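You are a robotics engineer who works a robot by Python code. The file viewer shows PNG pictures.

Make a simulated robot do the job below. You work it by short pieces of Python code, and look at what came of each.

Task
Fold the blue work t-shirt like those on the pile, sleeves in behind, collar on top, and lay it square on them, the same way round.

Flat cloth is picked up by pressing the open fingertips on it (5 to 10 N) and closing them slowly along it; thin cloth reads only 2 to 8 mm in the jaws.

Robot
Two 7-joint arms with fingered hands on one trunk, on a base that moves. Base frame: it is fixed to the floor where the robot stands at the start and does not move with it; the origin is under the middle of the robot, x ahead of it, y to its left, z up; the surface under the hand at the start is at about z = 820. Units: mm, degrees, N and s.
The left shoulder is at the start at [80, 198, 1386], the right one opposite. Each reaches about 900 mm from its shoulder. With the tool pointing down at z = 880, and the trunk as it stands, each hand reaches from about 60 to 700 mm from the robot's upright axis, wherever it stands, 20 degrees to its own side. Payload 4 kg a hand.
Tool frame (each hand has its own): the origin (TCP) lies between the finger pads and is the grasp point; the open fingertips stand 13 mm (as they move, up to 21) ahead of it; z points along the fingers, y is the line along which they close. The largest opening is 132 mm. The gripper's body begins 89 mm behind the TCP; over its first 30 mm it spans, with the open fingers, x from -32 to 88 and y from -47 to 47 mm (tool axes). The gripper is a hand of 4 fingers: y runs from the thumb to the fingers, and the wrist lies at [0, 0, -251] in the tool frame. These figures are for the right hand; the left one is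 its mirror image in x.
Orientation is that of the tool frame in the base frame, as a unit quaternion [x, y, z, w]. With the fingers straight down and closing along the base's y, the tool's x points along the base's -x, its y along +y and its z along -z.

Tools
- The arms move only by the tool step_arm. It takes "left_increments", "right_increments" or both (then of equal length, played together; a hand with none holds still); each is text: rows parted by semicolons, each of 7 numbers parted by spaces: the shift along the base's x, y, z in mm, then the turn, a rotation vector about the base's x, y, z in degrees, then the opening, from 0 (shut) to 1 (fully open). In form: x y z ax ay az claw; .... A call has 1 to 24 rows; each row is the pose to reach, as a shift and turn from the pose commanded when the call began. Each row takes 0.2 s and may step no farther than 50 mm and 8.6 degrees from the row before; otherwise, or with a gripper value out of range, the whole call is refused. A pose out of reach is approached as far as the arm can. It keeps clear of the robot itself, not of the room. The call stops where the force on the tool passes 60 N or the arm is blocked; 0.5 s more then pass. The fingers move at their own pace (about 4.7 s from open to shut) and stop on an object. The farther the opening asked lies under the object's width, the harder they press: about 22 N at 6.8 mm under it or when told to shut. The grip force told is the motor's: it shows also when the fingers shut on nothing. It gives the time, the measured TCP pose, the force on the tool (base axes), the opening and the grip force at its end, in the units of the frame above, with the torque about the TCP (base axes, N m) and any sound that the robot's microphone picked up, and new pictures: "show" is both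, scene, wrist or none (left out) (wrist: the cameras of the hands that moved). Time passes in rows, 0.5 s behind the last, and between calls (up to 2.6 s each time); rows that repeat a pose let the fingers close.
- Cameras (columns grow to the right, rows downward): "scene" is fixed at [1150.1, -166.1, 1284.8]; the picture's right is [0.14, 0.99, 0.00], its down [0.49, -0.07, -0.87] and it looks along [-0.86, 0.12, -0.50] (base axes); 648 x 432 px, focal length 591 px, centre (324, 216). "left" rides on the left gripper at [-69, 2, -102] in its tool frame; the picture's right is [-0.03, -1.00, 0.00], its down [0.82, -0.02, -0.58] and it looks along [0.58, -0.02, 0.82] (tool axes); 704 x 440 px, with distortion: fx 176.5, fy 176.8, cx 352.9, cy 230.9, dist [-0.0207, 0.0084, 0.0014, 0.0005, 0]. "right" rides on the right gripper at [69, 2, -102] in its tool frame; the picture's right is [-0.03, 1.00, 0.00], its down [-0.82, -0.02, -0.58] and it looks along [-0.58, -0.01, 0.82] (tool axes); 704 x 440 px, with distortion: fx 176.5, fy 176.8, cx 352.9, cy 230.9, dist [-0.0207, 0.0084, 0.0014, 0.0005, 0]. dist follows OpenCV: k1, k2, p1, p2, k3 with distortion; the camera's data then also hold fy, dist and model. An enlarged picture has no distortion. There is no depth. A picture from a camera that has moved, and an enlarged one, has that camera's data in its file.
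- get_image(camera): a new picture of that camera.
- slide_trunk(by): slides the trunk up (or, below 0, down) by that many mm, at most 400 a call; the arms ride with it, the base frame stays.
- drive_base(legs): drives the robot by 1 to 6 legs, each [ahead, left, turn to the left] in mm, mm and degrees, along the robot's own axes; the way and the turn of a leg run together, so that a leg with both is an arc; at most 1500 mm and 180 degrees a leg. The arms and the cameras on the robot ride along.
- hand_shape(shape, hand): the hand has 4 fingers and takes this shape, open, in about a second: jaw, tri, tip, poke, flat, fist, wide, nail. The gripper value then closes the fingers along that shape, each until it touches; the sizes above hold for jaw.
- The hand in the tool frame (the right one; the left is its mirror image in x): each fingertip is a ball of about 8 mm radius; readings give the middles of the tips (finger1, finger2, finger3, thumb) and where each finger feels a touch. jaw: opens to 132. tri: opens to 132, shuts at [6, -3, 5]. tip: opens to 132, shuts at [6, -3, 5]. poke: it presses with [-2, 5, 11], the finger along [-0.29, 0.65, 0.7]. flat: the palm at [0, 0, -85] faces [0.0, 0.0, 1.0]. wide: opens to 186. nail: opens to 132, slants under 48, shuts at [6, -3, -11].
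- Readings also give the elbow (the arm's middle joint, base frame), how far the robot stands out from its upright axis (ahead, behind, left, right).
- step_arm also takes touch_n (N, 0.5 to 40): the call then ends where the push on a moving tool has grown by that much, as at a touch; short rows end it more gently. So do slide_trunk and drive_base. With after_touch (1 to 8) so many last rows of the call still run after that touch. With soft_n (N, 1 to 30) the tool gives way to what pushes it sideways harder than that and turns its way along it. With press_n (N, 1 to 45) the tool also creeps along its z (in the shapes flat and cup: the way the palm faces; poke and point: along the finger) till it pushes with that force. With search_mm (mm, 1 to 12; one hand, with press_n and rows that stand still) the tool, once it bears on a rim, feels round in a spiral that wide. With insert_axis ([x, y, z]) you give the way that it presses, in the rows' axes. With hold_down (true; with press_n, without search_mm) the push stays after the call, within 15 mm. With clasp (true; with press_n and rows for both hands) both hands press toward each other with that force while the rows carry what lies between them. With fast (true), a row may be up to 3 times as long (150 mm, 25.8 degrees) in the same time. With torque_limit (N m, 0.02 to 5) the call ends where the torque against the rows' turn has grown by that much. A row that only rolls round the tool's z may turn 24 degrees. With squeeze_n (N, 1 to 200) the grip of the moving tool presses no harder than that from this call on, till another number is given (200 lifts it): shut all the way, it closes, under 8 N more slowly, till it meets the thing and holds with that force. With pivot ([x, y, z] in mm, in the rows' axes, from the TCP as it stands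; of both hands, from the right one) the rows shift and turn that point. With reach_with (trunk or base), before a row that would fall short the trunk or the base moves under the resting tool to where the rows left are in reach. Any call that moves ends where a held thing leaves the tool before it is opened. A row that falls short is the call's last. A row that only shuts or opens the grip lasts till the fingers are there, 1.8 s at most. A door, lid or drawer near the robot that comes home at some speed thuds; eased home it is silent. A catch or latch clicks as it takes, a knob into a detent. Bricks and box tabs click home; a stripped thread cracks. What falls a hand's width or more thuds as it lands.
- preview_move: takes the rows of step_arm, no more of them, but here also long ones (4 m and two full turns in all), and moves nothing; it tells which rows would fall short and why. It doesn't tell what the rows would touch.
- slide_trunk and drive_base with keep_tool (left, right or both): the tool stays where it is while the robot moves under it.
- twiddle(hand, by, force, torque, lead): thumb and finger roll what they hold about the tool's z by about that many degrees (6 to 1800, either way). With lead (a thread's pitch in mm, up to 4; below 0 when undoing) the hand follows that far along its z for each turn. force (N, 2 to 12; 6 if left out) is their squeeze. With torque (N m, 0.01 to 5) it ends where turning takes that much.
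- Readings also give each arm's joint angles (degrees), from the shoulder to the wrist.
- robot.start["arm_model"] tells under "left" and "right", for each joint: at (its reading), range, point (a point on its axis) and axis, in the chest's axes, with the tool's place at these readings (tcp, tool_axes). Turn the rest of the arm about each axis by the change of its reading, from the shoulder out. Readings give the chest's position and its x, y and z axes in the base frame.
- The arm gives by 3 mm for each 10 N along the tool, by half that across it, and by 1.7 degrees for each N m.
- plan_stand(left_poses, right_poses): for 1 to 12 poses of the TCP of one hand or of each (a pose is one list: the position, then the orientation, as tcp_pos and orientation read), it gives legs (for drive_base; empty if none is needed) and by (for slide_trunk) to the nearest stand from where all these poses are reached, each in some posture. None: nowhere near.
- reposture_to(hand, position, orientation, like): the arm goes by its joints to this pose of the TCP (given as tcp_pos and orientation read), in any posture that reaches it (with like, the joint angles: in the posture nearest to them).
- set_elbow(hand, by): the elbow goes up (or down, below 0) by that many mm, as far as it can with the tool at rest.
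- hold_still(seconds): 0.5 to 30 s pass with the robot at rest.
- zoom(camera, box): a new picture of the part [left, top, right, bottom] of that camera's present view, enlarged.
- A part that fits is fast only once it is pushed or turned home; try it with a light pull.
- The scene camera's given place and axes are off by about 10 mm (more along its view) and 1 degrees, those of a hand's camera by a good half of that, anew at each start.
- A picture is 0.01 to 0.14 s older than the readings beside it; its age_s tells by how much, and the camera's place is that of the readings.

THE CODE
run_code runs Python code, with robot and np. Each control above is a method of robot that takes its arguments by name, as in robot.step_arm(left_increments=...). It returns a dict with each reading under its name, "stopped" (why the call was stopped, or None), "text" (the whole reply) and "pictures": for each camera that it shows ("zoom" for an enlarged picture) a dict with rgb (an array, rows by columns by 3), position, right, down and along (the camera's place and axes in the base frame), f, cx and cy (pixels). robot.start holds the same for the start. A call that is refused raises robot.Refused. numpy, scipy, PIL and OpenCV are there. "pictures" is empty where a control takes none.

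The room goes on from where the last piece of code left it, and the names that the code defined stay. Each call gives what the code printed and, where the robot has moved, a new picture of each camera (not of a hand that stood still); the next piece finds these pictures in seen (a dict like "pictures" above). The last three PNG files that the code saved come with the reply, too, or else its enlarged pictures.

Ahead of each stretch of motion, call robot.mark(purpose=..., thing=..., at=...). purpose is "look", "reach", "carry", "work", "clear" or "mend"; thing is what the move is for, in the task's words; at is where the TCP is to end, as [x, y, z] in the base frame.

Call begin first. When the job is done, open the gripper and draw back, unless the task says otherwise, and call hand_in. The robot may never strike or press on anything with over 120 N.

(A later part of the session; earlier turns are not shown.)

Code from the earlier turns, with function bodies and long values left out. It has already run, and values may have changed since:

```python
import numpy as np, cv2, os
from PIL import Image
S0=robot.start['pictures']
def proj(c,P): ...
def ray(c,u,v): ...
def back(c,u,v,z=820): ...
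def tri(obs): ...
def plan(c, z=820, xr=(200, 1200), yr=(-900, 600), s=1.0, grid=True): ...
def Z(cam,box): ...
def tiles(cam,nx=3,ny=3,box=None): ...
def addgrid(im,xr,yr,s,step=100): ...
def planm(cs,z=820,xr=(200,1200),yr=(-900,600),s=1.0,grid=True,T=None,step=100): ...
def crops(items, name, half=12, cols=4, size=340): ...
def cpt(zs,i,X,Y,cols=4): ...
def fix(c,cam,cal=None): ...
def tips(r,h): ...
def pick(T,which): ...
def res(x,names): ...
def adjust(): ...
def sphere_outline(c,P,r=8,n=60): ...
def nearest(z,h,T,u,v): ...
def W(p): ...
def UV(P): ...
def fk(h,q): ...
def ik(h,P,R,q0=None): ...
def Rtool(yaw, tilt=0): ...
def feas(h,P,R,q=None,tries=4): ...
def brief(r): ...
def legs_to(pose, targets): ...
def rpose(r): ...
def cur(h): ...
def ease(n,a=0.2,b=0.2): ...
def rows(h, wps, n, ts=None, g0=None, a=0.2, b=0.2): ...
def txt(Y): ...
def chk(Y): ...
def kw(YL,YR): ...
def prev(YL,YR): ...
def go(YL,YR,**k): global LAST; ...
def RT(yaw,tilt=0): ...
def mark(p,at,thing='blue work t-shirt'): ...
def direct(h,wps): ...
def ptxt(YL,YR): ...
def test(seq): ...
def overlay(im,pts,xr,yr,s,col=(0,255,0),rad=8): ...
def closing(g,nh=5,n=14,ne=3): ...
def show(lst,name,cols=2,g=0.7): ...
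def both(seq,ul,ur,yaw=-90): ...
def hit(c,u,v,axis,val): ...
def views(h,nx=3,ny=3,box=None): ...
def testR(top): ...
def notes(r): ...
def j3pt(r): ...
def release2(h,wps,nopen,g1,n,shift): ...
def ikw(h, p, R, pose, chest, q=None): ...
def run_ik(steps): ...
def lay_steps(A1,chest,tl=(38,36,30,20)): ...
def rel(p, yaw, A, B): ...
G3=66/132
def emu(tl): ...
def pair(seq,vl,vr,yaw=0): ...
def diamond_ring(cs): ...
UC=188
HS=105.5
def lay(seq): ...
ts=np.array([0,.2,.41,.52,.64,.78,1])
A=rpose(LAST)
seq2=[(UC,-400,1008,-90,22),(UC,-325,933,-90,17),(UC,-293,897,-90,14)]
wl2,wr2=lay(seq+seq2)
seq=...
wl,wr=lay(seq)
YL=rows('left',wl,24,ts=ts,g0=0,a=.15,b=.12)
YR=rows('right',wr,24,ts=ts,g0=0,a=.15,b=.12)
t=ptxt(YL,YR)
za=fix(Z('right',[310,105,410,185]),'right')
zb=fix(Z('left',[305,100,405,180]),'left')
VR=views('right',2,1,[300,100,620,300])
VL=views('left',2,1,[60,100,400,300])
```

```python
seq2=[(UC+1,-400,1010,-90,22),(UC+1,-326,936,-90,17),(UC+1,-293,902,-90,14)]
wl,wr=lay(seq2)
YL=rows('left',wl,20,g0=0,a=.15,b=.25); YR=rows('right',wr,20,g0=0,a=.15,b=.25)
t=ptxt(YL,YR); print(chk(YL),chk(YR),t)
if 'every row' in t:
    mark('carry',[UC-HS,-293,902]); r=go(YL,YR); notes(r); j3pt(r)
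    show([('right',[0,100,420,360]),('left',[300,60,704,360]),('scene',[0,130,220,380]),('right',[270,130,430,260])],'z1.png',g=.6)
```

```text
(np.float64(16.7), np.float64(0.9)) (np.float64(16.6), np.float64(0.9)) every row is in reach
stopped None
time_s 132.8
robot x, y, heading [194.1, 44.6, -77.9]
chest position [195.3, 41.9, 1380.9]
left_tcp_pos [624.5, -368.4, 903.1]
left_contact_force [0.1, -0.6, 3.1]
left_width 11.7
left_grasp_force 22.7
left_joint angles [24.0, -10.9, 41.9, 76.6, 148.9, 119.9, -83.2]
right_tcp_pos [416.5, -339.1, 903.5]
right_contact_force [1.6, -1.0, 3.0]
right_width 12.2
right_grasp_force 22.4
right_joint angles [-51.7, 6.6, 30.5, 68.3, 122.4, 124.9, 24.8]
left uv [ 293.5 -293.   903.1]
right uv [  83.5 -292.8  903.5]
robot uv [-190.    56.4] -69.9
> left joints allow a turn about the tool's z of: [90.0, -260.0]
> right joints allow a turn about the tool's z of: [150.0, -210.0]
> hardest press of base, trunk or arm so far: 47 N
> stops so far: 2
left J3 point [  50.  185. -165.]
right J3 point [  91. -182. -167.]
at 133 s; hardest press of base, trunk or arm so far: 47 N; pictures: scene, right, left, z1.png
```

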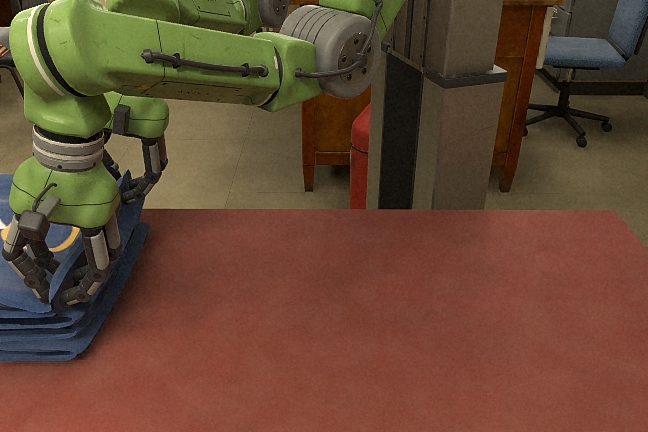

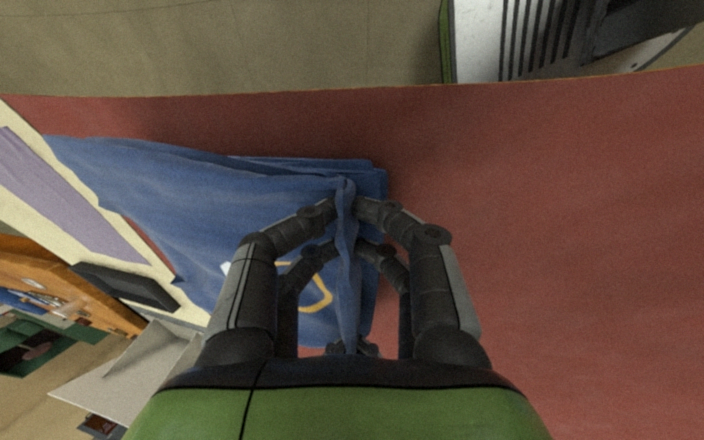

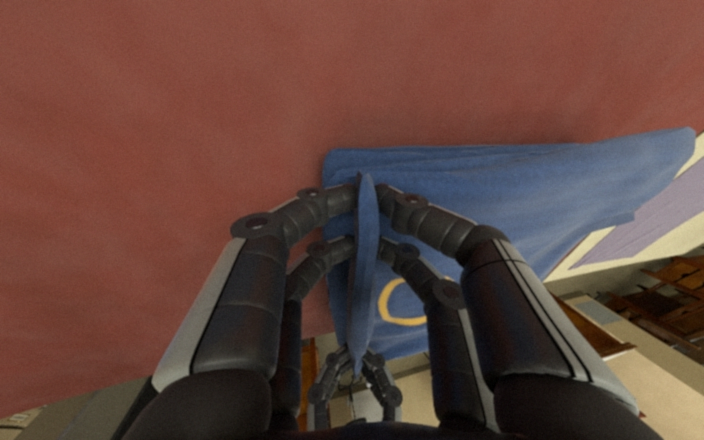

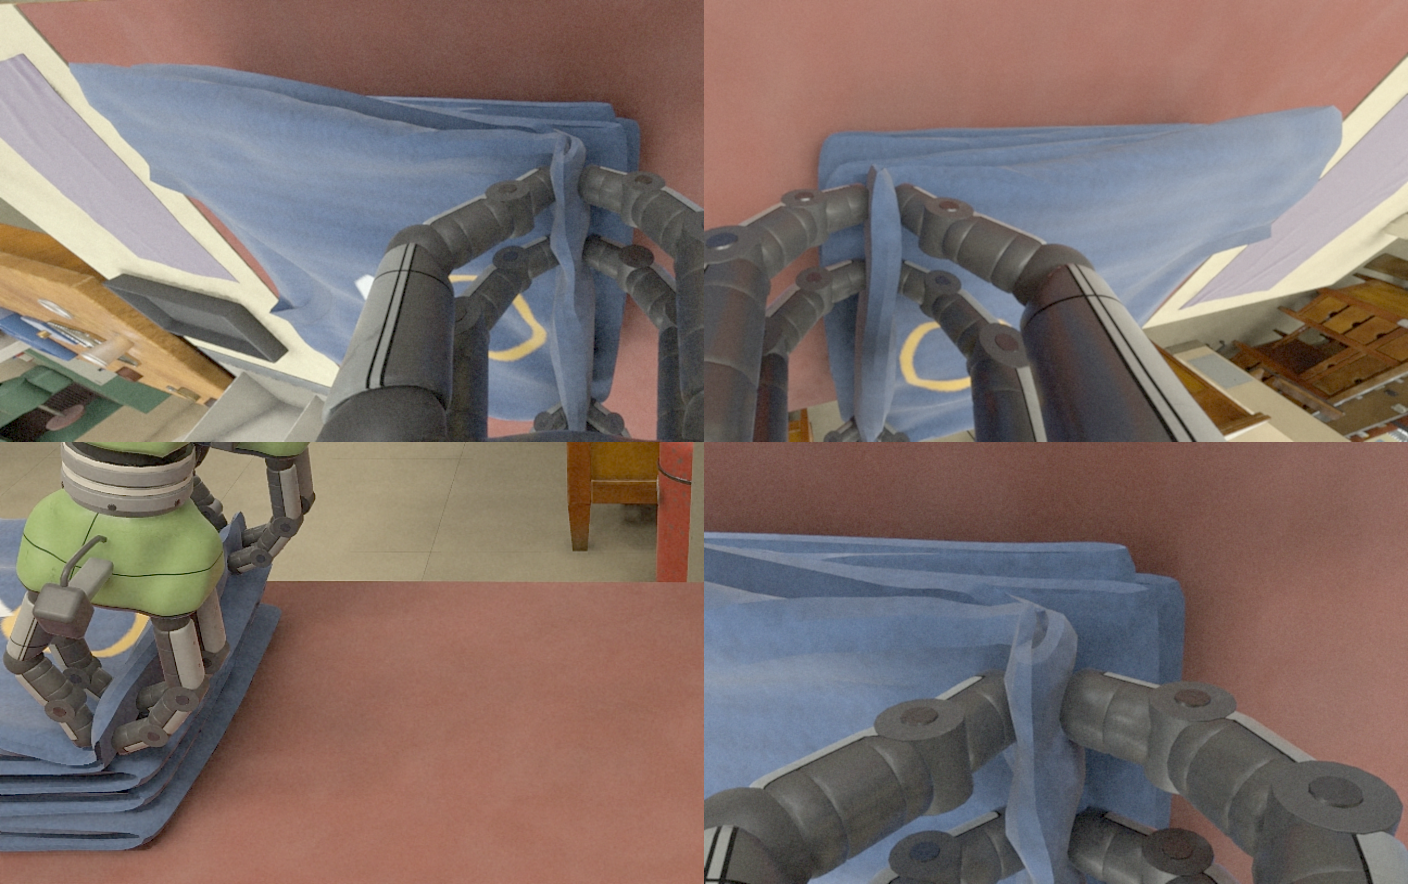

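```python
za=fix(Z('right',[0,100,420,360]),'right'); zb=fix(Z('left',[300,60,704,360]),'left')
P,e=tri([(za,275,312),(zb,1272-704,236)]); print('far collar tip',np.round(UV(P)),e)
for z in (880,890,900):
    print(z,'near shoulder',hit(za,70,64,2,z),'near tip',hit(za,150,178,2,z),'far shoulder',hit(zb,1338-704,108,2,z),hit(zb,1342-704,145,2,z),'far tip',hit(zb,1272-704,236,2,z))
VR=views('right',2,2,[20,110,400,360]); VL=views('left',2,2,[310,110,704,380])
Image.fromarray(np.hstack([planm(v,z=890,s=1.6,xr=(0,400),yr=(-670,-230),T=W,step=50) for v in (VL,VR)])).save('p1.png')
```

```text
far collar tip [ 257. -623.  896.] [array([-2.9,  1.9]), array([-5.3, -1.3])]
880 near shoulder [  29.6 -632.2  880. ] near tip [ 113.6 -662.9  880. ] far shoulder [ 344.3 -607.1  880. ] [ 320.3 -655.7  880. ] far tip [ 237.1 -695.   880. ]
890 near shoulder [  27.8 -603.   890. ] near tip [ 105.1 -631.3  890. ] far shoulder [ 345.3 -576.5  890. ] [ 323.4 -620.8  890. ] far tip [ 247.7 -656.6  890. ]
900 near shoulder [  26.  -573.8  900. ] near tip [  96.7 -599.7  900. ] far shoulder [ 346.3 -545.9  900. ] [ 326.6 -585.8  900. ] far tip [ 258.2 -618.2  900. ]
at 137 s; hardest press of base, trunk or arm so far: 47 N; pictures: p1.png
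```

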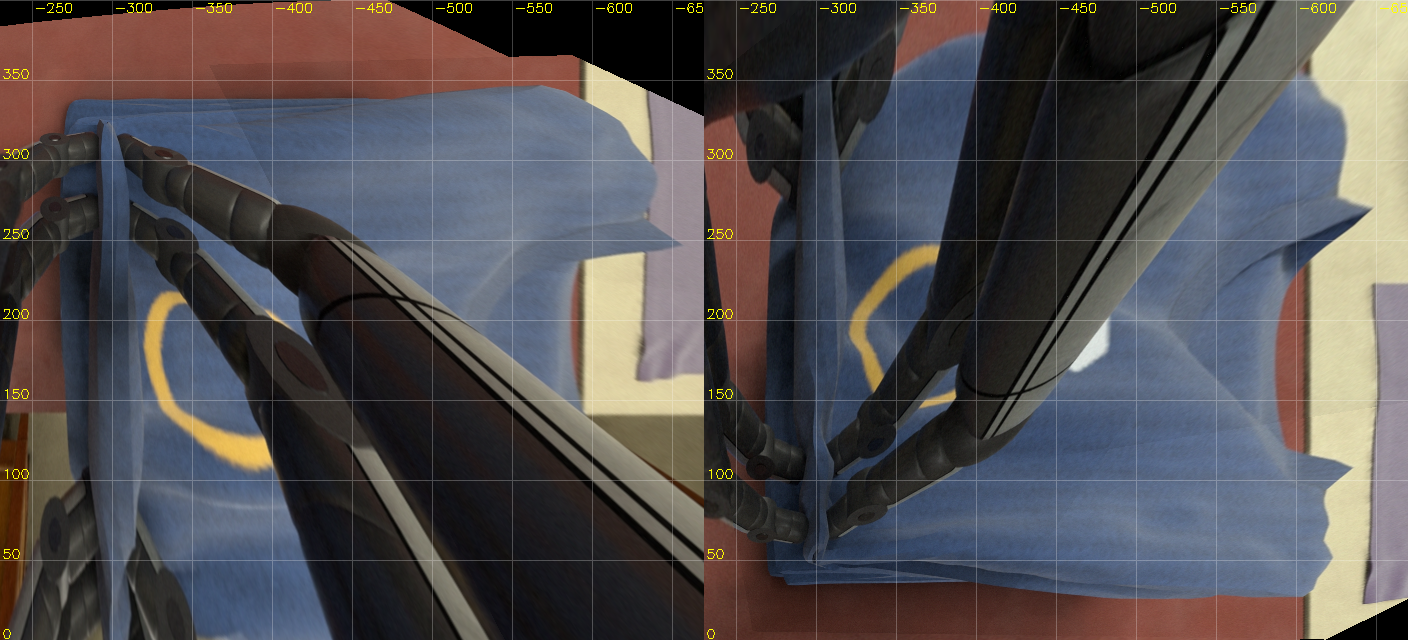

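```python
wl,wr=lay([(UC,-277,945,-90,16),(UC,-340,1020,-90,22),(UC,-430,1085,-90,28)])
wl=[(w[0],w[1],G3) for w in wl]; wr=[(w[0],w[1],G3) for w in wr]
YL=release2('left',wl,7,0.36,15,(0,7,2)); YR=release2('right',wr,7,0.36,15,(0,7,2))
t=ptxt(YL,YR); print(chk(YL),chk(YR),t)
run_ik([(str(i),A,1381,wl[i][0],wr[i][0],-90,tt) for i,tt in enumerate((16,22,28))])
if 'every row' in t:
    mark('clear',[UC-HS,-430,1085]); r=go(YL,YR); notes(r); j3pt(r)
```

```text
(np.float64(26.9), np.float64(1.6)) (np.float64(26.9), np.float64(1.6)) every row is in reach
left 0 0.0 [479. 340. 945.] [ 26. -15.  48.  80. 146. 128. -88.] [  41.  179. -162.]
left 1 0.0 [ 538.  318. 1020.] [ 22.  -7.  52.  77. 146. 133. -85.] [  60.  190. -166.]
left 2 0.0 [ 623.  287. 1085.] [ 17.   9.  48.  70. 150. 129. -76.] [ 104.  205. -166.]
right 0 0.0 [407. 142. 945.] [-54.   4.  38.  69. 114. 134.  20.] [  86. -189. -167.]
right 1 0.0 [ 466.  120. 1020.] [-50.   6.  47.  65. 105. 139.   8.] [  90. -185. -167.]
right 2 0.0 [ 550.   89. 1085.] [-42.  15.  48.  59. 104. 136.   1.] [ 111. -168. -162.]
stopped None
time_s 145.0
robot x, y, heading [194.1, 44.6, -77.9]
chest position [196.2, 41.0, 1380.8]
left_tcp_pos [606.6, -503.9, 1083.8]
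left_contact_force [0.2, 1.2, 1.8]
left_width 65.1
left_grasp_force 0.1
left_joint angles [16.9, 7.9, 48.5, 71.0, 149.5, 130.3, -76.6]
right_tcp_pos [396.5, -474.5, 1084.4]
right_contact_force [0.5, 0.1, 1.5]
right_width 65.8
right_grasp_force 0.0
right_joint angles [-42.4, 14.3, 47.7, 61.2, 102.7, 137.0, -0.3]
left uv [ 294.6 -429.6 1083.8]
right uv [  82.4 -429.7 1084.4]
robot uv [-190.    56.4] -69.9
> left joints allow a turn about the tool's z of: [100.0, -250.0]
> right joints allow a turn about the tool's z of: [180.0, -190.0]
> hardest press of base, trunk or arm so far: 47 N
> stops so far: 2
left J3 point [ 101.  204. -166.]
right J3 point [ 110. -169. -162.]
at 145 s; hardest press of base, trunk or arm so far: 47 N; pictures: scene, right, left
```

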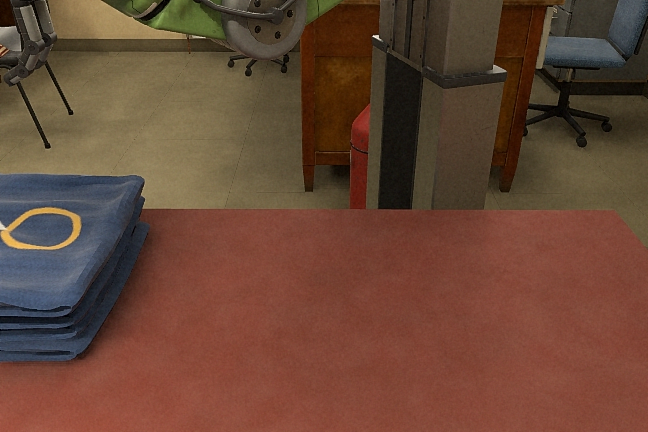

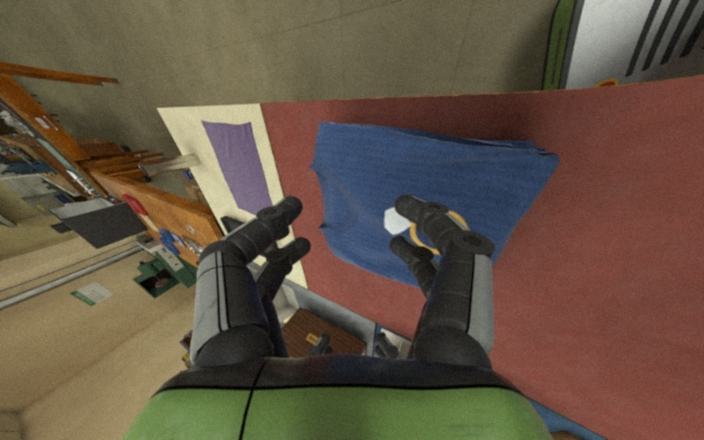

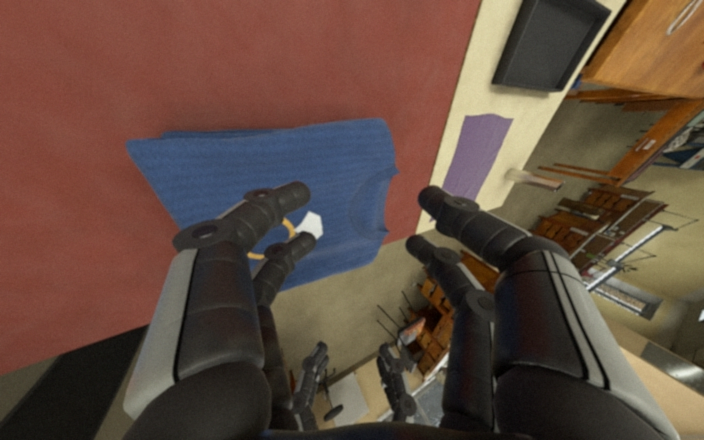

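```python
S10={h:robot.get_image(camera=h)['pictures'][h] for h in ('scene','left','right')}
VR10=views('right',2,2,[290,105,580,305]); VL10=views('left',2,2,[110,100,420,305])
xr=(-10,390); yr=(-680,-230); s=1.55
ims=[]
pile=np.array([[51,-275],[322,-275],[329,-592],[266,-626],[190,-614],[110,-626],[52,-592]])
for v in (VL10,VR10):
    im=planm(v,z=890,s=s,xr=xr,yr=yr,T=W,step=50); im=np.clip(255*(im/255.)**.7,0,255).astype(np.uint8)
    cv2.polylines(im,[np.round(np.stack([(yr[1]-pile[:,1])*s,(xr[1]-pile[:,0])*s],1)).astype(np.int32)],True,(0,255,0),1)
    ims.append(im)
Image.fromarray(np.hstack(ims)).save('p1.png')
show([('right',[295,105,575,300]),('left',[115,100,415,300]),('scene',[0,160,200,380]),('right',[300,110,420,250])],'z1.png',g=.6)
```

```text
at 145 s; hardest press of base, trunk or arm so far: 47 N; pictures: p1.png, z1.png
```

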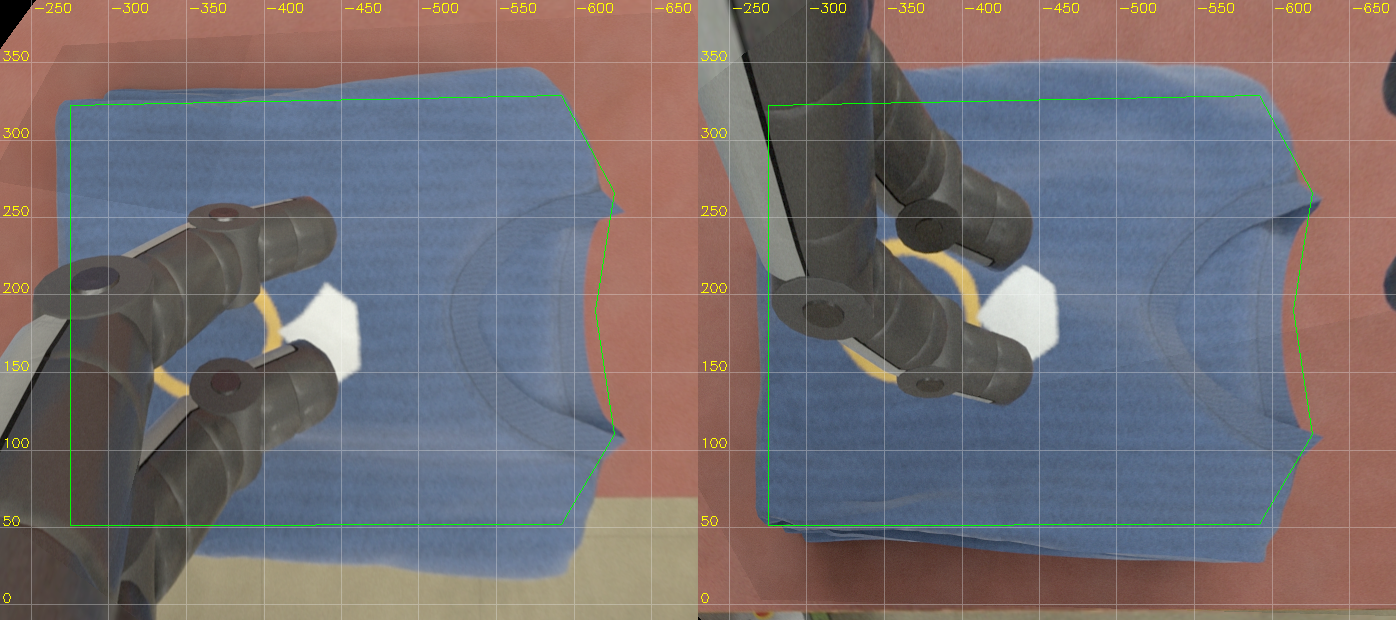

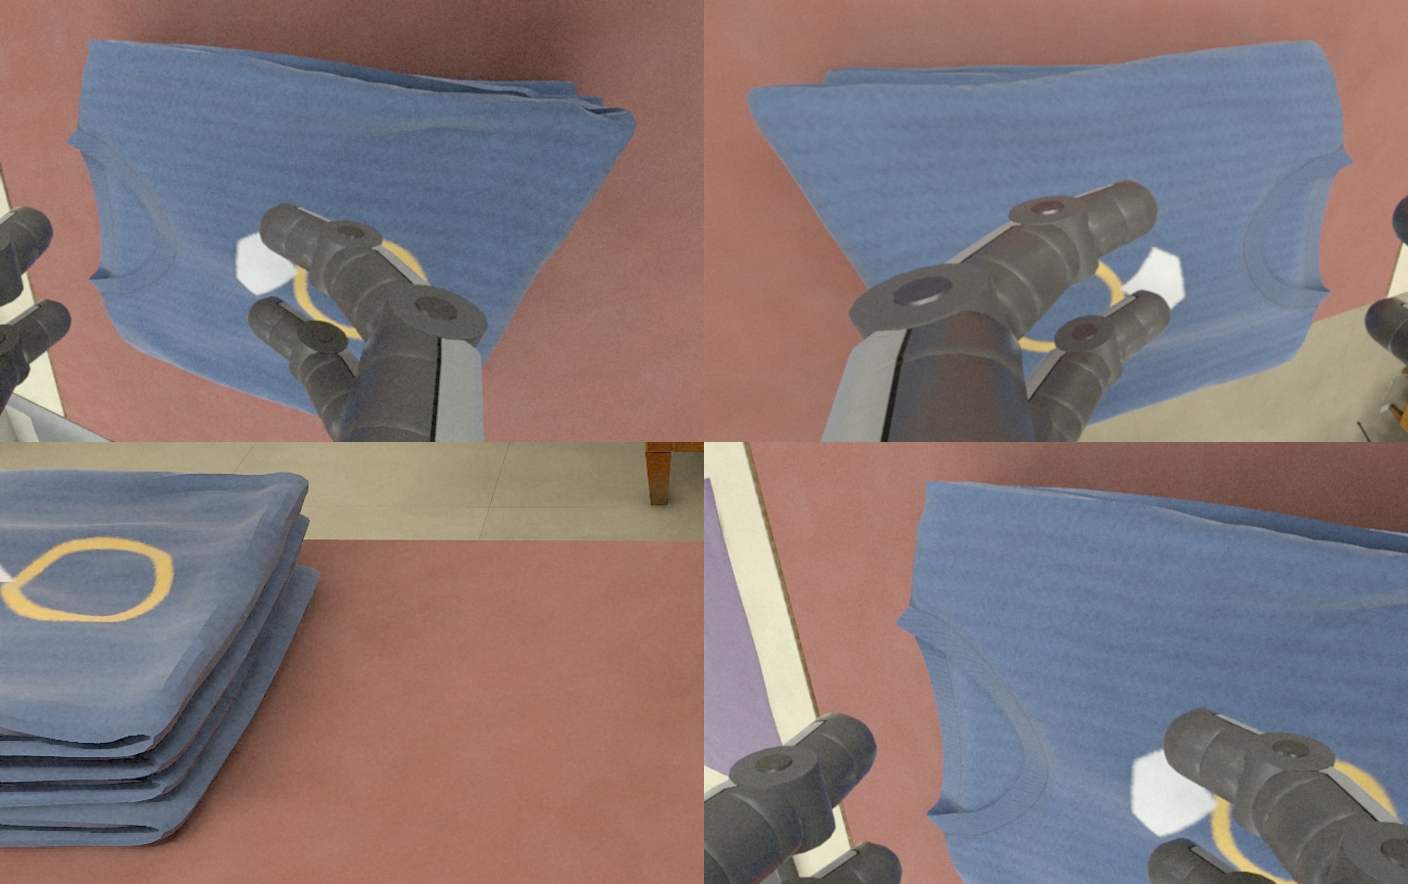

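```python
LAST=globals().get('LAST'); A=rpose(LAST); print(A)
A2=np.array([-185,-70,-70.]); G4=90/132; VC=-515
pl,_=rel(UV(np.array(LAST['left_tcp_pos'])),0,A,A2); pr,_=rel(UV(np.array(LAST['right_tcp_pos'])),0,A,A2); print(np.round(pl),np.round(pr))
SQ=[(355,22,-535,1000,20),(386,-12,-518,930,6),(386,-12,VC,886,0),(351,28,VC,886,0),(378,0,VC,888,0),(382,-4,-512,940,8),(360,16,-490,1010,22)]
run_ik([(str(i),A2,1381,[s[0],s[2],s[3]],[s[1],s[2],s[3]],-90,s[4]) for i,s in enumerate(SQ)])
wl=[];wr=[]
for s in SQ:
    p,y=rel([s[0],s[2],s[3]],-90,A2,A); wl.append((p,RT(y,s[4]),G4))
    p,y=rel([s[1],s[2],s[3]],-90,A2,A); wr.append((p,RT(y,s[4]),G4))
print(ptxt(direct('left',wl),direct('right',wr)))
```

```text
[-189.95242039   56.38814923  -69.93337406]
[ 299. -557. 1084.] [  87. -556. 1084.]
left 0 0.0 [ 622.  348. 1000.] [ 21.  15.  38.  60. 152. 121. -79.] [ 121.  214. -162.]
left 1 0.0 [616. 383. 930.] [ 21.  29.  26.  43. 146. 115. -79.] [ 156.  227. -146.]
left 2 0.0 [613. 384. 886.] [ 19.  38.  16.  34. 146. 107. -74.] [ 178.  232. -131.]
left 3 0.0 [601. 351. 886.] [ 16.  30.  22.  41. 143. 113. -74.] [ 160.  221. -145.]
left 4 0.0 [611. 377. 888.] [ 19.  36.  18.  36. 145. 109. -74.] [ 173.  229. -135.]
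left 5 0.0 [609. 382. 940.] [ 22.  25.  29.  48. 145. 118. -81.] [ 145.  224. -152.]
left 6 0.0 [ 581.  368. 1010.] [ 26.   8.  41.  69. 151. 127. -86.] [ 100.  208. -166.]
right 0 0.0 [ 508.   35. 1000.] [-37.   1.  45.  72. 112. 135.   0.] [  82. -196. -168.]
right 1 0.0 [480.   9. 930.] [-30.  -0.  40.  70. 125. 135.  -2.] [  79. -198. -168.]
right 2 0.0 [477.  10. 886.] [-28.   4.  34.  65. 133. 130.   1.] [  90. -192. -167.]
right 3 0.0 [491.  48. 886.] [-31.  12.  29.  60. 136. 126.   6.] [ 110. -179. -164.]
right 4 0.0 [481.  22. 888.] [-29.   6.  33.  64. 134. 129.   2.] [  96. -188. -167.]
right 5 0.0 [477.  19. 940.] [-32.  -1.  42.  71. 123. 135.  -1.] [  76. -199. -168.]
right 6 0.0 [ 463.   45. 1010.] [-43.  -7.  52.  76. 106. 139.   1.] [  64. -212. -166.]
every row is in reach
at 145 s; hardest press of base, trunk or arm so far: 47 N; pictures: scene
```

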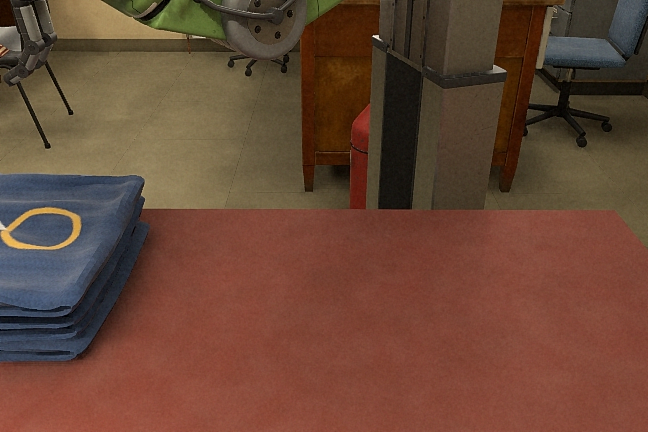

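```python
mark('reach',pr); LAST=r=robot.drive_base(legs=legs_to(A,[tuple(A2)])); brief(r); notes(r)
def sq(ss): return [([s[0],s[2],s[3]],RT(-90,s[4]),G4) for s in ss],[([s[1],s[2],s[3]],RT(-90,s[4]),G4) for s in ss]
wl,wr=sq([(358,18,-535,1000,20),(386,-12,-518,932,7),(386,-12,VC,886,0)])
YL=rows('left',wl,15,b=.35); YR=rows('right',wr,15,b=.35)
t=ptxt(YL,YR); print(chk(YL),chk(YR),t)
if 'every row' in t and not r['stopped']:
    mark('reach',[-12,VC,886]); r=go(YL,YR); notes(r); j3pt(r)
    show([('right',[150,130,560,360]),('left',[150,110,560,360])],'z1.png',g=.6)
```

```text
stopped None
time_s 147.0
robot x, y, heading [177.3, -84.5, -78.4]
chest position [183.1, -87.5, 1380.8]
left_tcp_pos [592.5, -632.3, 1083.1]
left_contact_force [0.5, 0.9, 2.8]
left_width 65.1
left_grasp_force 0.1
left_joint angles [16.9, 7.8, 48.5, 71.1, 149.6, 130.3, -76.6]
right_tcp_pos [383.1, -603.3, 1083.0]
right_contact_force [-0.5, 0.2, 0.3]
right_width 65.8
right_grasp_force 0.0
right_joint angles [-42.4, 14.4, 47.5, 61.2, 102.9, 136.7, -0.1]
left uv [ 298.4 -558.8 1083.1]
right uv [  87.  -559.1 1083. ]
robot uv [-188.7  -73.8] -70.4
> hardest press of base, trunk or arm so far: 47 N
> stops so far: 2
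(np.float64(19.6), np.float64(3.6)) (np.float64(20.3), np.float64(3.7)) every row is in reach
stopped None
time_s 150.3
robot x, y, heading [177.3, -84.3, -78.3]
chest position [183.1, -85.5, 1380.8]
left_tcp_pos [684.8, -599.9, 886.2]
left_contact_force [-0.3, 0.6, 1.8]
left_width 87.5
left_grasp_force 0.0
left_joint angles [19.5, 35.6, 18.9, 35.6, 144.7, 109.3, -74.6]
right_tcp_pos [290.9, -543.6, 886.9]
right_contact_force [1.2, 1.9, 0.5]
right_width 89.0
right_grasp_force 0.2
right_joint angles [-28.1, 3.1, 34.1, 66.7, 132.3, 131.0, 0.3]
left uv [ 385.3 -513.9  886.2]
right uv [ -12.6 -512.7  886.9]
robot uv [-188.7  -73.6] -70.3
> left joints allow a turn about the tool's z of: [100.0, -250.0]
> right joints allow a turn about the tool's z of: [170.0, -180.0]
> hardest press of base, trunk or arm so far: 47 N
> stops so far: 2
left J3 point [ 171.  230. -136.]
right J3 point [  87. -193. -167.]
at 150 s; hardest press of base, trunk or arm so far: 47 N; pictures: scene, right, left, z1.png
```

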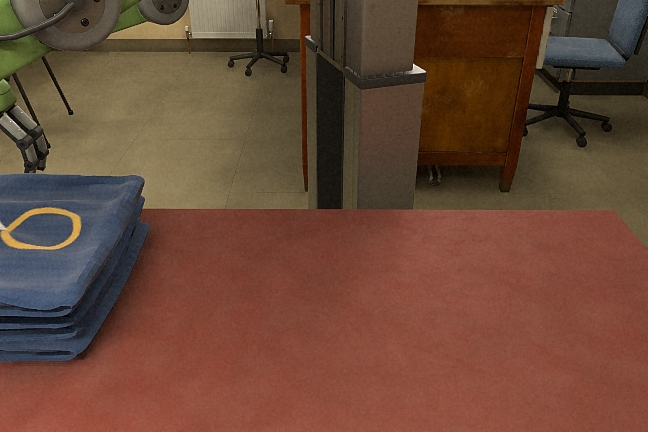

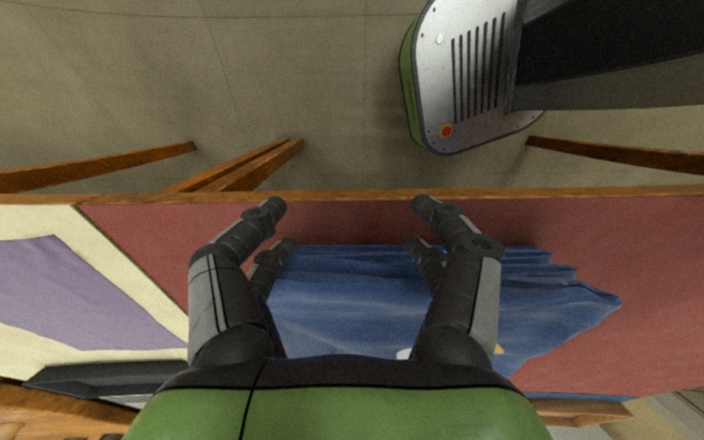

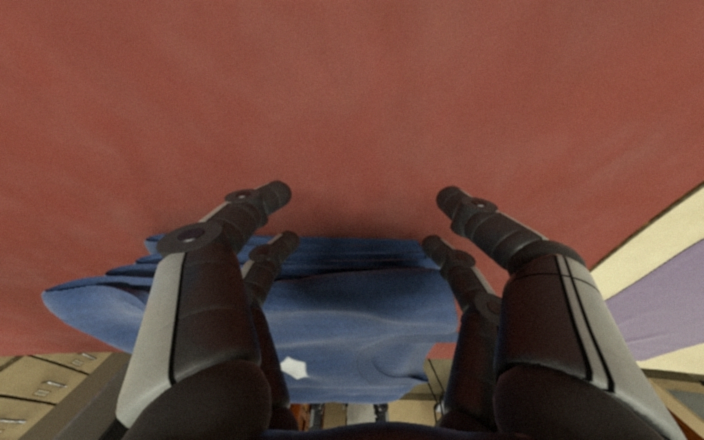

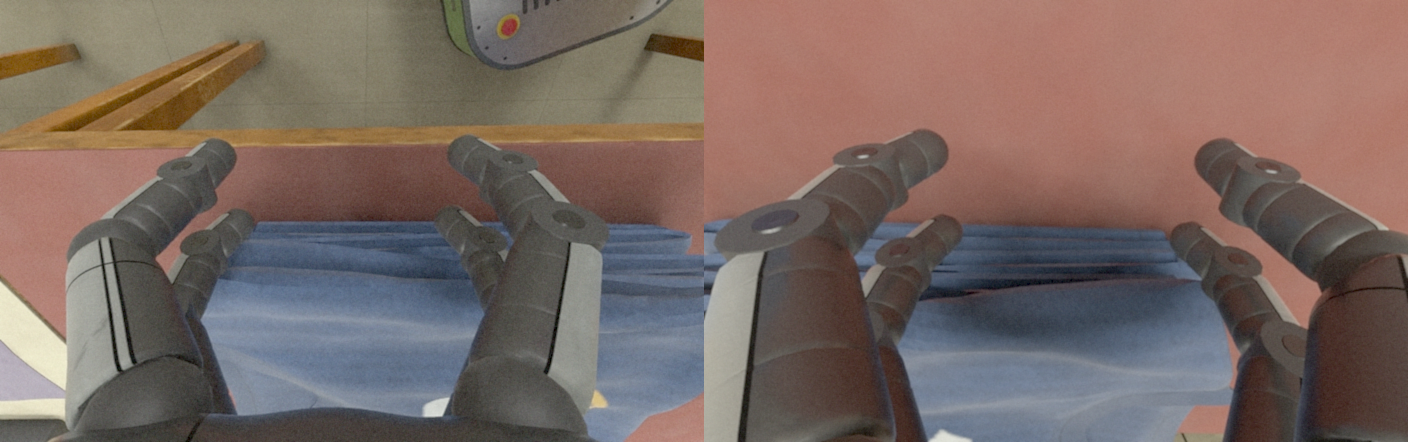

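```python
def elev(cs,u,vr=(-640,-380),zr=(815,925),s=3.5):
    vs=np.arange(vr[1],vr[0],-1/s); zs=np.arange(zr[1],zr[0],-1/s)
    Zz,Vv=np.meshgrid(zs,vs,indexing='ij'); P=W(np.stack([np.full_like(Zz,u),Vv,Zz],-1)); out=np.zeros(P.shape,np.uint8)
    for c in cs:
        q=proj(c,P); a=q[...,0].astype(np.float32); b=q[...,1].astype(np.float32); H,Wd=c['rgb'].shape[:2]
        ok=(q[...,2]>1)&(a>=1)&(a<Wd-2)&(b>=1)&(b<H-2); a[~ok]=0;b[~ok]=0
        im=cv2.remap(c['rgb'],a,b,cv2.INTER_LINEAR); out[ok]=im[ok]
    out=np.clip(255*(out/255.)**.55,0,255).astype(np.uint8)
    return addgrid(out,zr,vr,s,20)
VRs=views('right',1,1,[260,220,450,340]); VLs=views('left',1,1,[260,215,470,340])
Image.fromarray(np.vstack([elev(VRs,30),elev(VLs,343)])).save('p1.png')
print(np.round(UV(tips(LAST,'left'))),np.round(UV(tips(LAST,'right'))))
```

```text
[[ 404. -461.  880.]
 [ 367. -461.  880.]
 [ 367. -566.  880.]
 [ 404. -565.  880.]] [[ -31. -460.  882.]
 [   6. -460.  882.]
 [   6. -565.  881.]
 [ -32. -566.  881.]]
at 150 s; hardest press of base, trunk or arm so far: 47 N; pictures: p1.png
```

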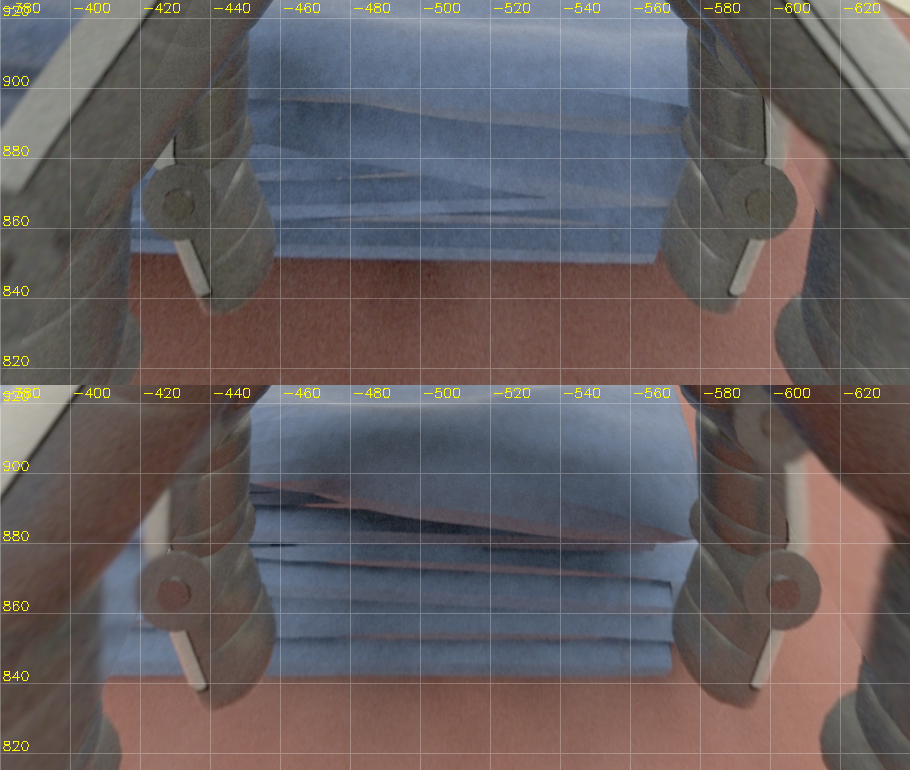

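```python
YL=rows('left',[([372,VC,887],RT(-90,0),G4),([350,VC,887],RT(-90,0),G4)],10,g0=G4,b=.3)
YR=rows('right',[([1,VC,880],RT(-90,0),G4),([26,VC,881],RT(-90,0),G4)],10,g0=G4,b=.3)
mark('work',[26,VC,881]); r=go(YL,YR,touch_n=8); notes(r)
show([('right',[150,130,620,370]),('left',[60,130,530,400]),('scene',[0,130,200,380])],'z1.png',g=.6)
```

```text
stopped stopped in row 10 (right hand): the force on the tool changed by as much as was asked; the commanded pose now lies on the row's line, as far along as the tool got
time_s 153.0
robot x, y, heading [177.3, -84.3, -78.3]
chest position [182.8, -85.1, 1380.8]
left_tcp_pos [654.2, -596.7, 888.3]
left_contact_force [0.1, 0.7, 1.7]
left_width 89.3
left_grasp_force 0.0
left_joint angles [16.9, 28.2, 24.2, 41.1, 142.3, 113.9, -74.1]
right_tcp_pos [325.0, -551.7, 880.0]
right_contact_force [-1.6, 1.6, 0.4]
right_width 89.4
right_grasp_force 0.0
right_joint angles [-30.5, 10.8, 28.9, 61.3, 135.6, 126.0, 6.3]
left uv [ 354.6 -515.   888.3]
right uv [  22.3 -516.   880. ]
robot uv [-188.7  -73.6] -70.3
> left joints allow a turn about the tool's z of: [100.0, -250.0]
> right joints allow a turn about the tool's z of: [170.0, -180.0]
> hardest press of base, trunk or arm so far: 47 N
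> stops so far: 2
> stopped in row 10 (right hand): the force on the tool changed by as much as was asked; the commanded pose now lies on the row's line, as far along as the tool got
at 153 s; hardest press of base, trunk or arm so far: 47 N; pictures: scene, right, left, z1.png
```

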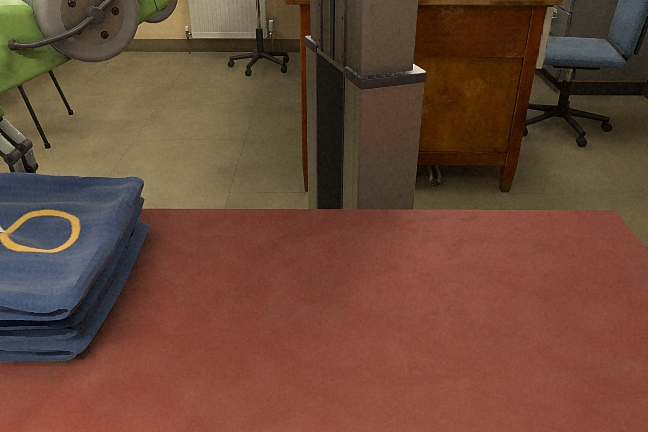

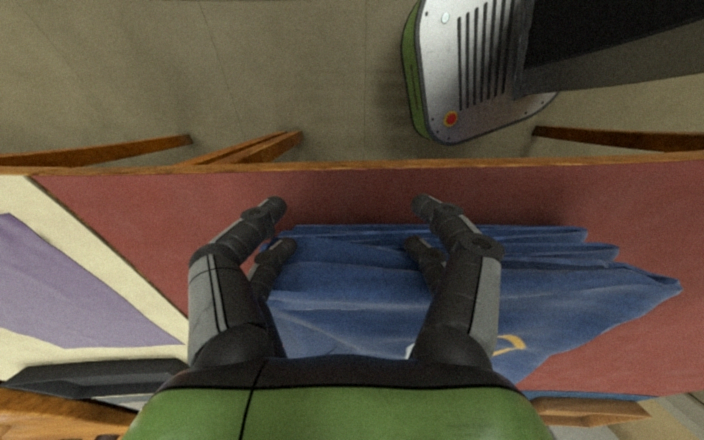

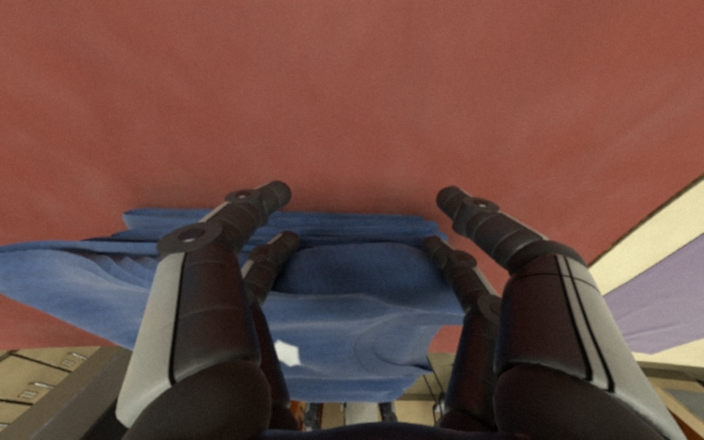

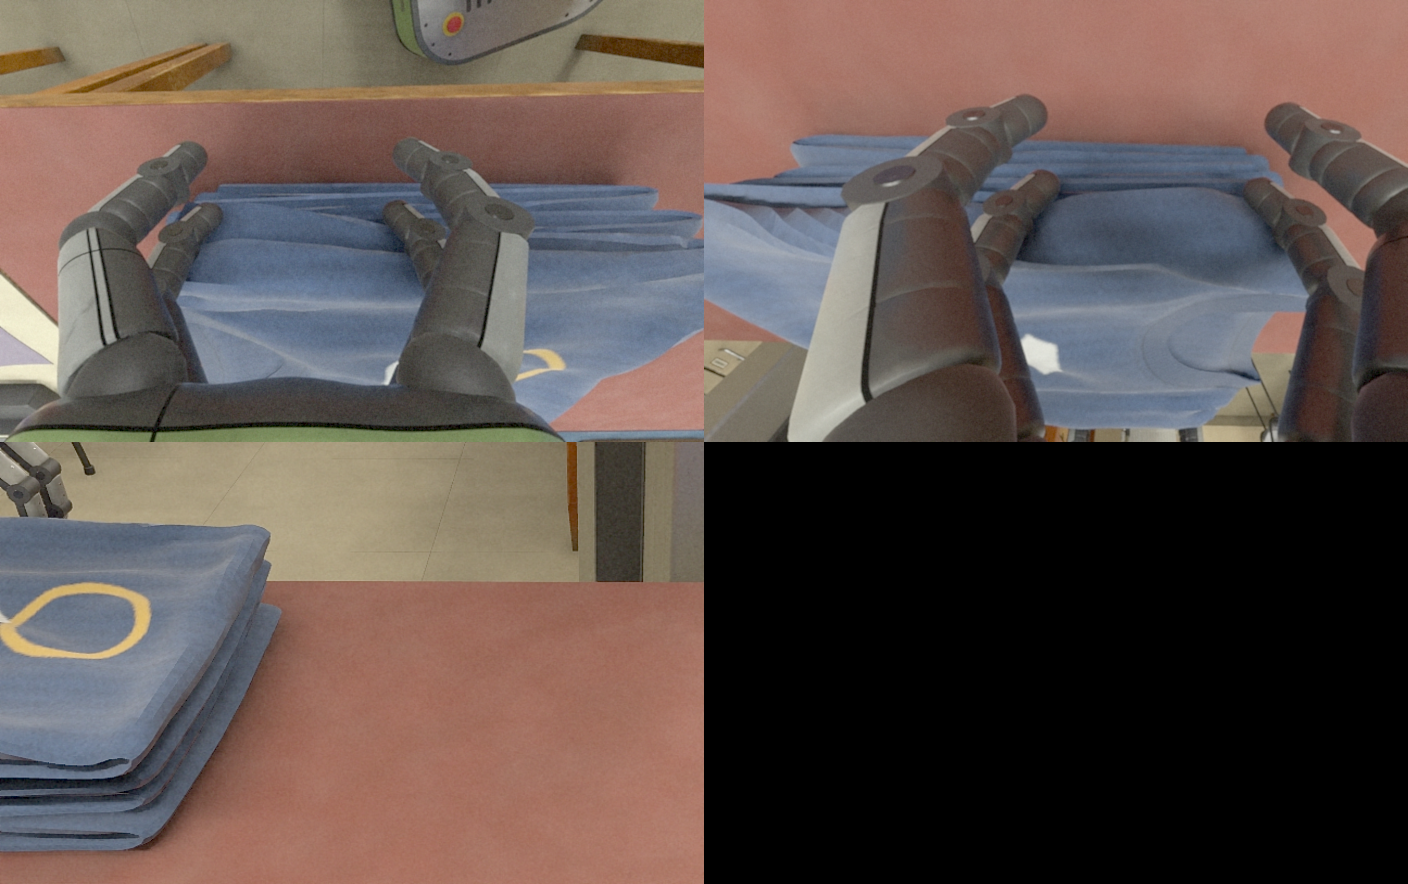

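```python
wl,wr=sq([(378,-2,VC,889,0),(384,-8,-515,940,9),(362,14,-510,1005,21),(330,46,-515,1070,30)])
YL=rows('left',wl,18,g0=G4); YR=rows('right',wr,18,g0=G4)
t=ptxt(YL,YR); print(chk(YL),chk(YR),t)
A=rpose(LAST); run_ik([(str(i),A,1381,wl[i][0],wr[i][0],-90,tt) for i,tt in enumerate((0,9,21,30))])
if 'every row' in t:
    mark('clear',[46,-515,1070]); r=go(YL,YR); notes(r); j3pt(r)
    VR11=views('right',3,2,[280,110,704,360]); VL11=views('left',3,2,[0,100,420,360])
    ims=[]
    for v in (VL11,VR11):
        im=planm(v,z=893,s=s if not isinstance(s,tuple) else 1.55,xr=(-10,390),yr=(-680,-230),T=W,step=50); im=np.clip(255*(im/255.)**.7,0,255).astype(np.uint8)
        cv2.polylines(im,[np.round(np.stack([(-230-pile[:,1])*1.55,(390-pile[:,0])*1.55],1)).astype(np.int32)],True,(0,255,0),1)
        ims.append(im)
    Image.fromarray(np.hstack(ims)).save('p1.png')
```

```text
(np.float64(18.1), np.float64(3.2)) (np.float64(16.4), np.float64(3.2)) every row is in reach
left 0 0.0 [606. 385. 889.] [ 20.  35.  19.  36. 145. 110. -75.] [ 170.  230. -137.]
left 1 0.0 [608. 391. 940.] [ 23.  25.  30.  48. 147. 117. -81.] [ 144.  225. -152.]
left 2 0.0 [ 596.  372. 1005.] [ 25.  11.  40.  64. 151. 124. -84.] [ 109.  212. -164.]
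left 3 0.0 [ 590.  340. 1070.] [ 25.   4.  47.  75. 155. 129. -82.] [  91.  203. -167.]
right 0 0.0 [478.  27. 889.] [-29.   7.  32.  64. 133. 129.   2.] [  96. -188. -167.]
right 1 0.0 [476.  22. 940.] [-33.  -1.  41.  72. 122. 135.  -0.] [  76. -200. -168.]
right 2 0.0 [ 479.   44. 1005.] [-41.  -4.  49.  74. 109. 138.   0.] [  71. -205. -167.]
right 3 0.0 [ 495.   72. 1070.] [-46.   0.  54.  70.  97. 140.  -1.] [  80. -196. -168.]
stopped None
time_s 157.1
robot x, y, heading [177.3, -84.3, -78.3]
chest position [183.0, -84.4, 1380.8]
left_tcp_pos [629.8, -593.3, 1069.5]
left_contact_force [0.0, 0.6, 0.8]
left_width 89.4
left_grasp_force 0.0
left_joint angles [24.3, 3.4, 48.6, 74.2, 154.6, 129.3, -82.0]
right_tcp_pos [348.6, -554.3, 1070.6]
right_contact_force [1.1, -0.3, 1.2]
right_width 89.9
right_grasp_force 0.1
right_joint angles [-45.9, -0.6, 53.9, 72.2, 96.8, 140.4, -2.4]
left uv [ 330.  -515.  1069.5]
right uv [  46.1 -515.3 1070.6]
robot uv [-188.7  -73.6] -70.3
> left joints allow a turn about the tool's z of: [90.0, -260.0]
> right joints allow a turn about the tool's z of: [190.0, -190.0]
> hardest press of base, trunk or arm so far: 47 N
> stops so far: 2
left J3 point [  88.  202. -167.]
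right J3 point [  78. -199. -168.]
at 157 s; hardest press of base, trunk or arm so far: 47 N; pictures: scene, right, left, p1.png
```

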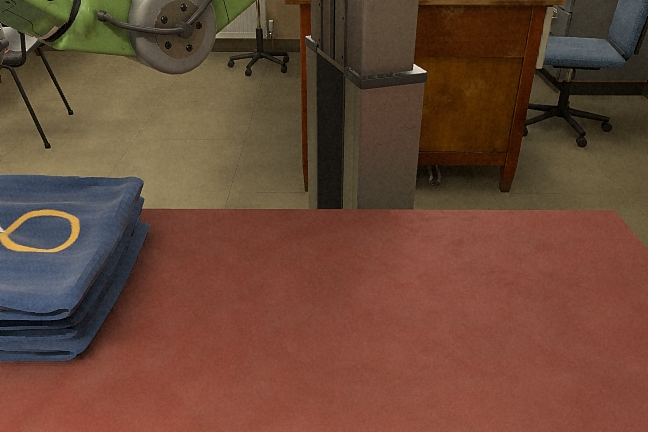

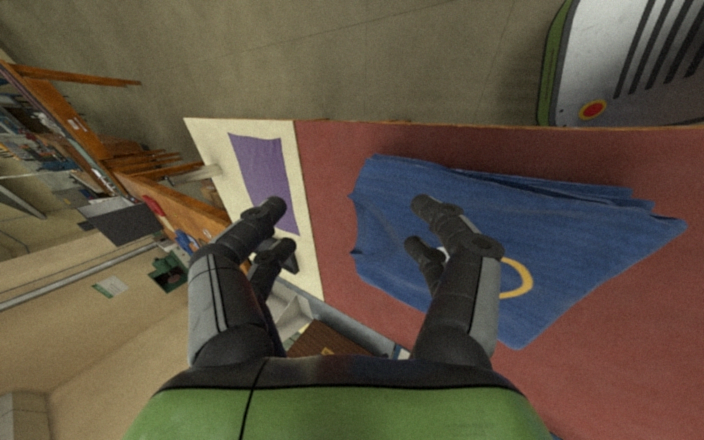

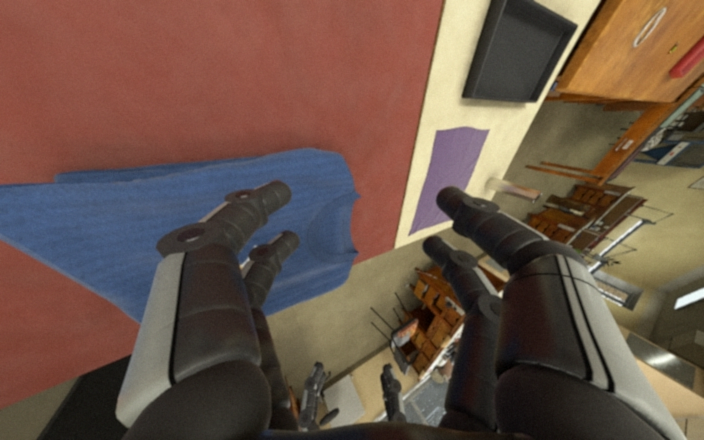

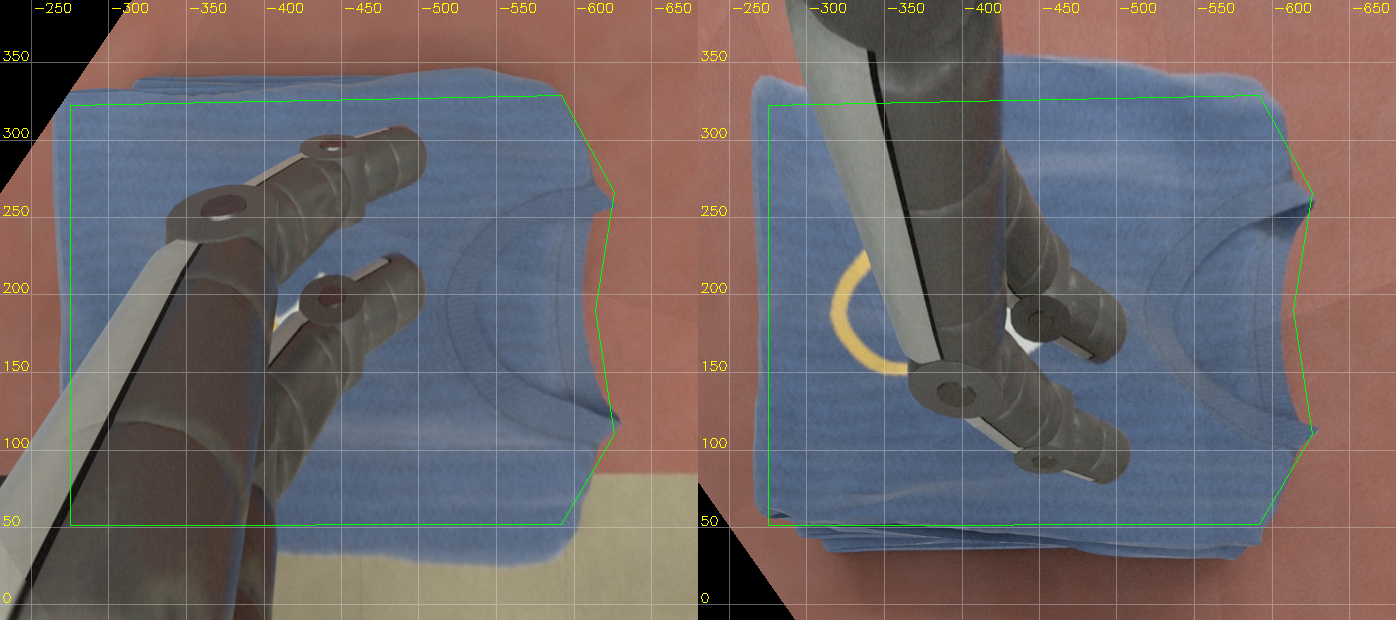

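```python
show([('right',[330,140,700,360]),('left',[0,130,380,350]),('scene',[0,160,200,380]),('right',[335,145,455,290])],'z1.png',g=.6)
now=robot.get_image(camera='scene')['pictures']['scene']['rgb']
a=cv2.cvtColor(S0['scene']['rgb'][325:375,0:110],cv2.COLOR_RGB2GRAY).astype(np.float32); b=cv2.cvtColor(now[325:375,0:110],cv2.COLOR_RGB2GRAY).astype(np.float32)
print('lower shirts, shift in px since the start:',cv2.phaseCorrelate(a,b))
```

```text
lower shirts, shift in px since the start: ((0.06574632169626682, 0.038093964620085075), 0.7938401036262512)
at 157 s; hardest press of base, trunk or arm so far: 47 N; pictures: z1.png
```

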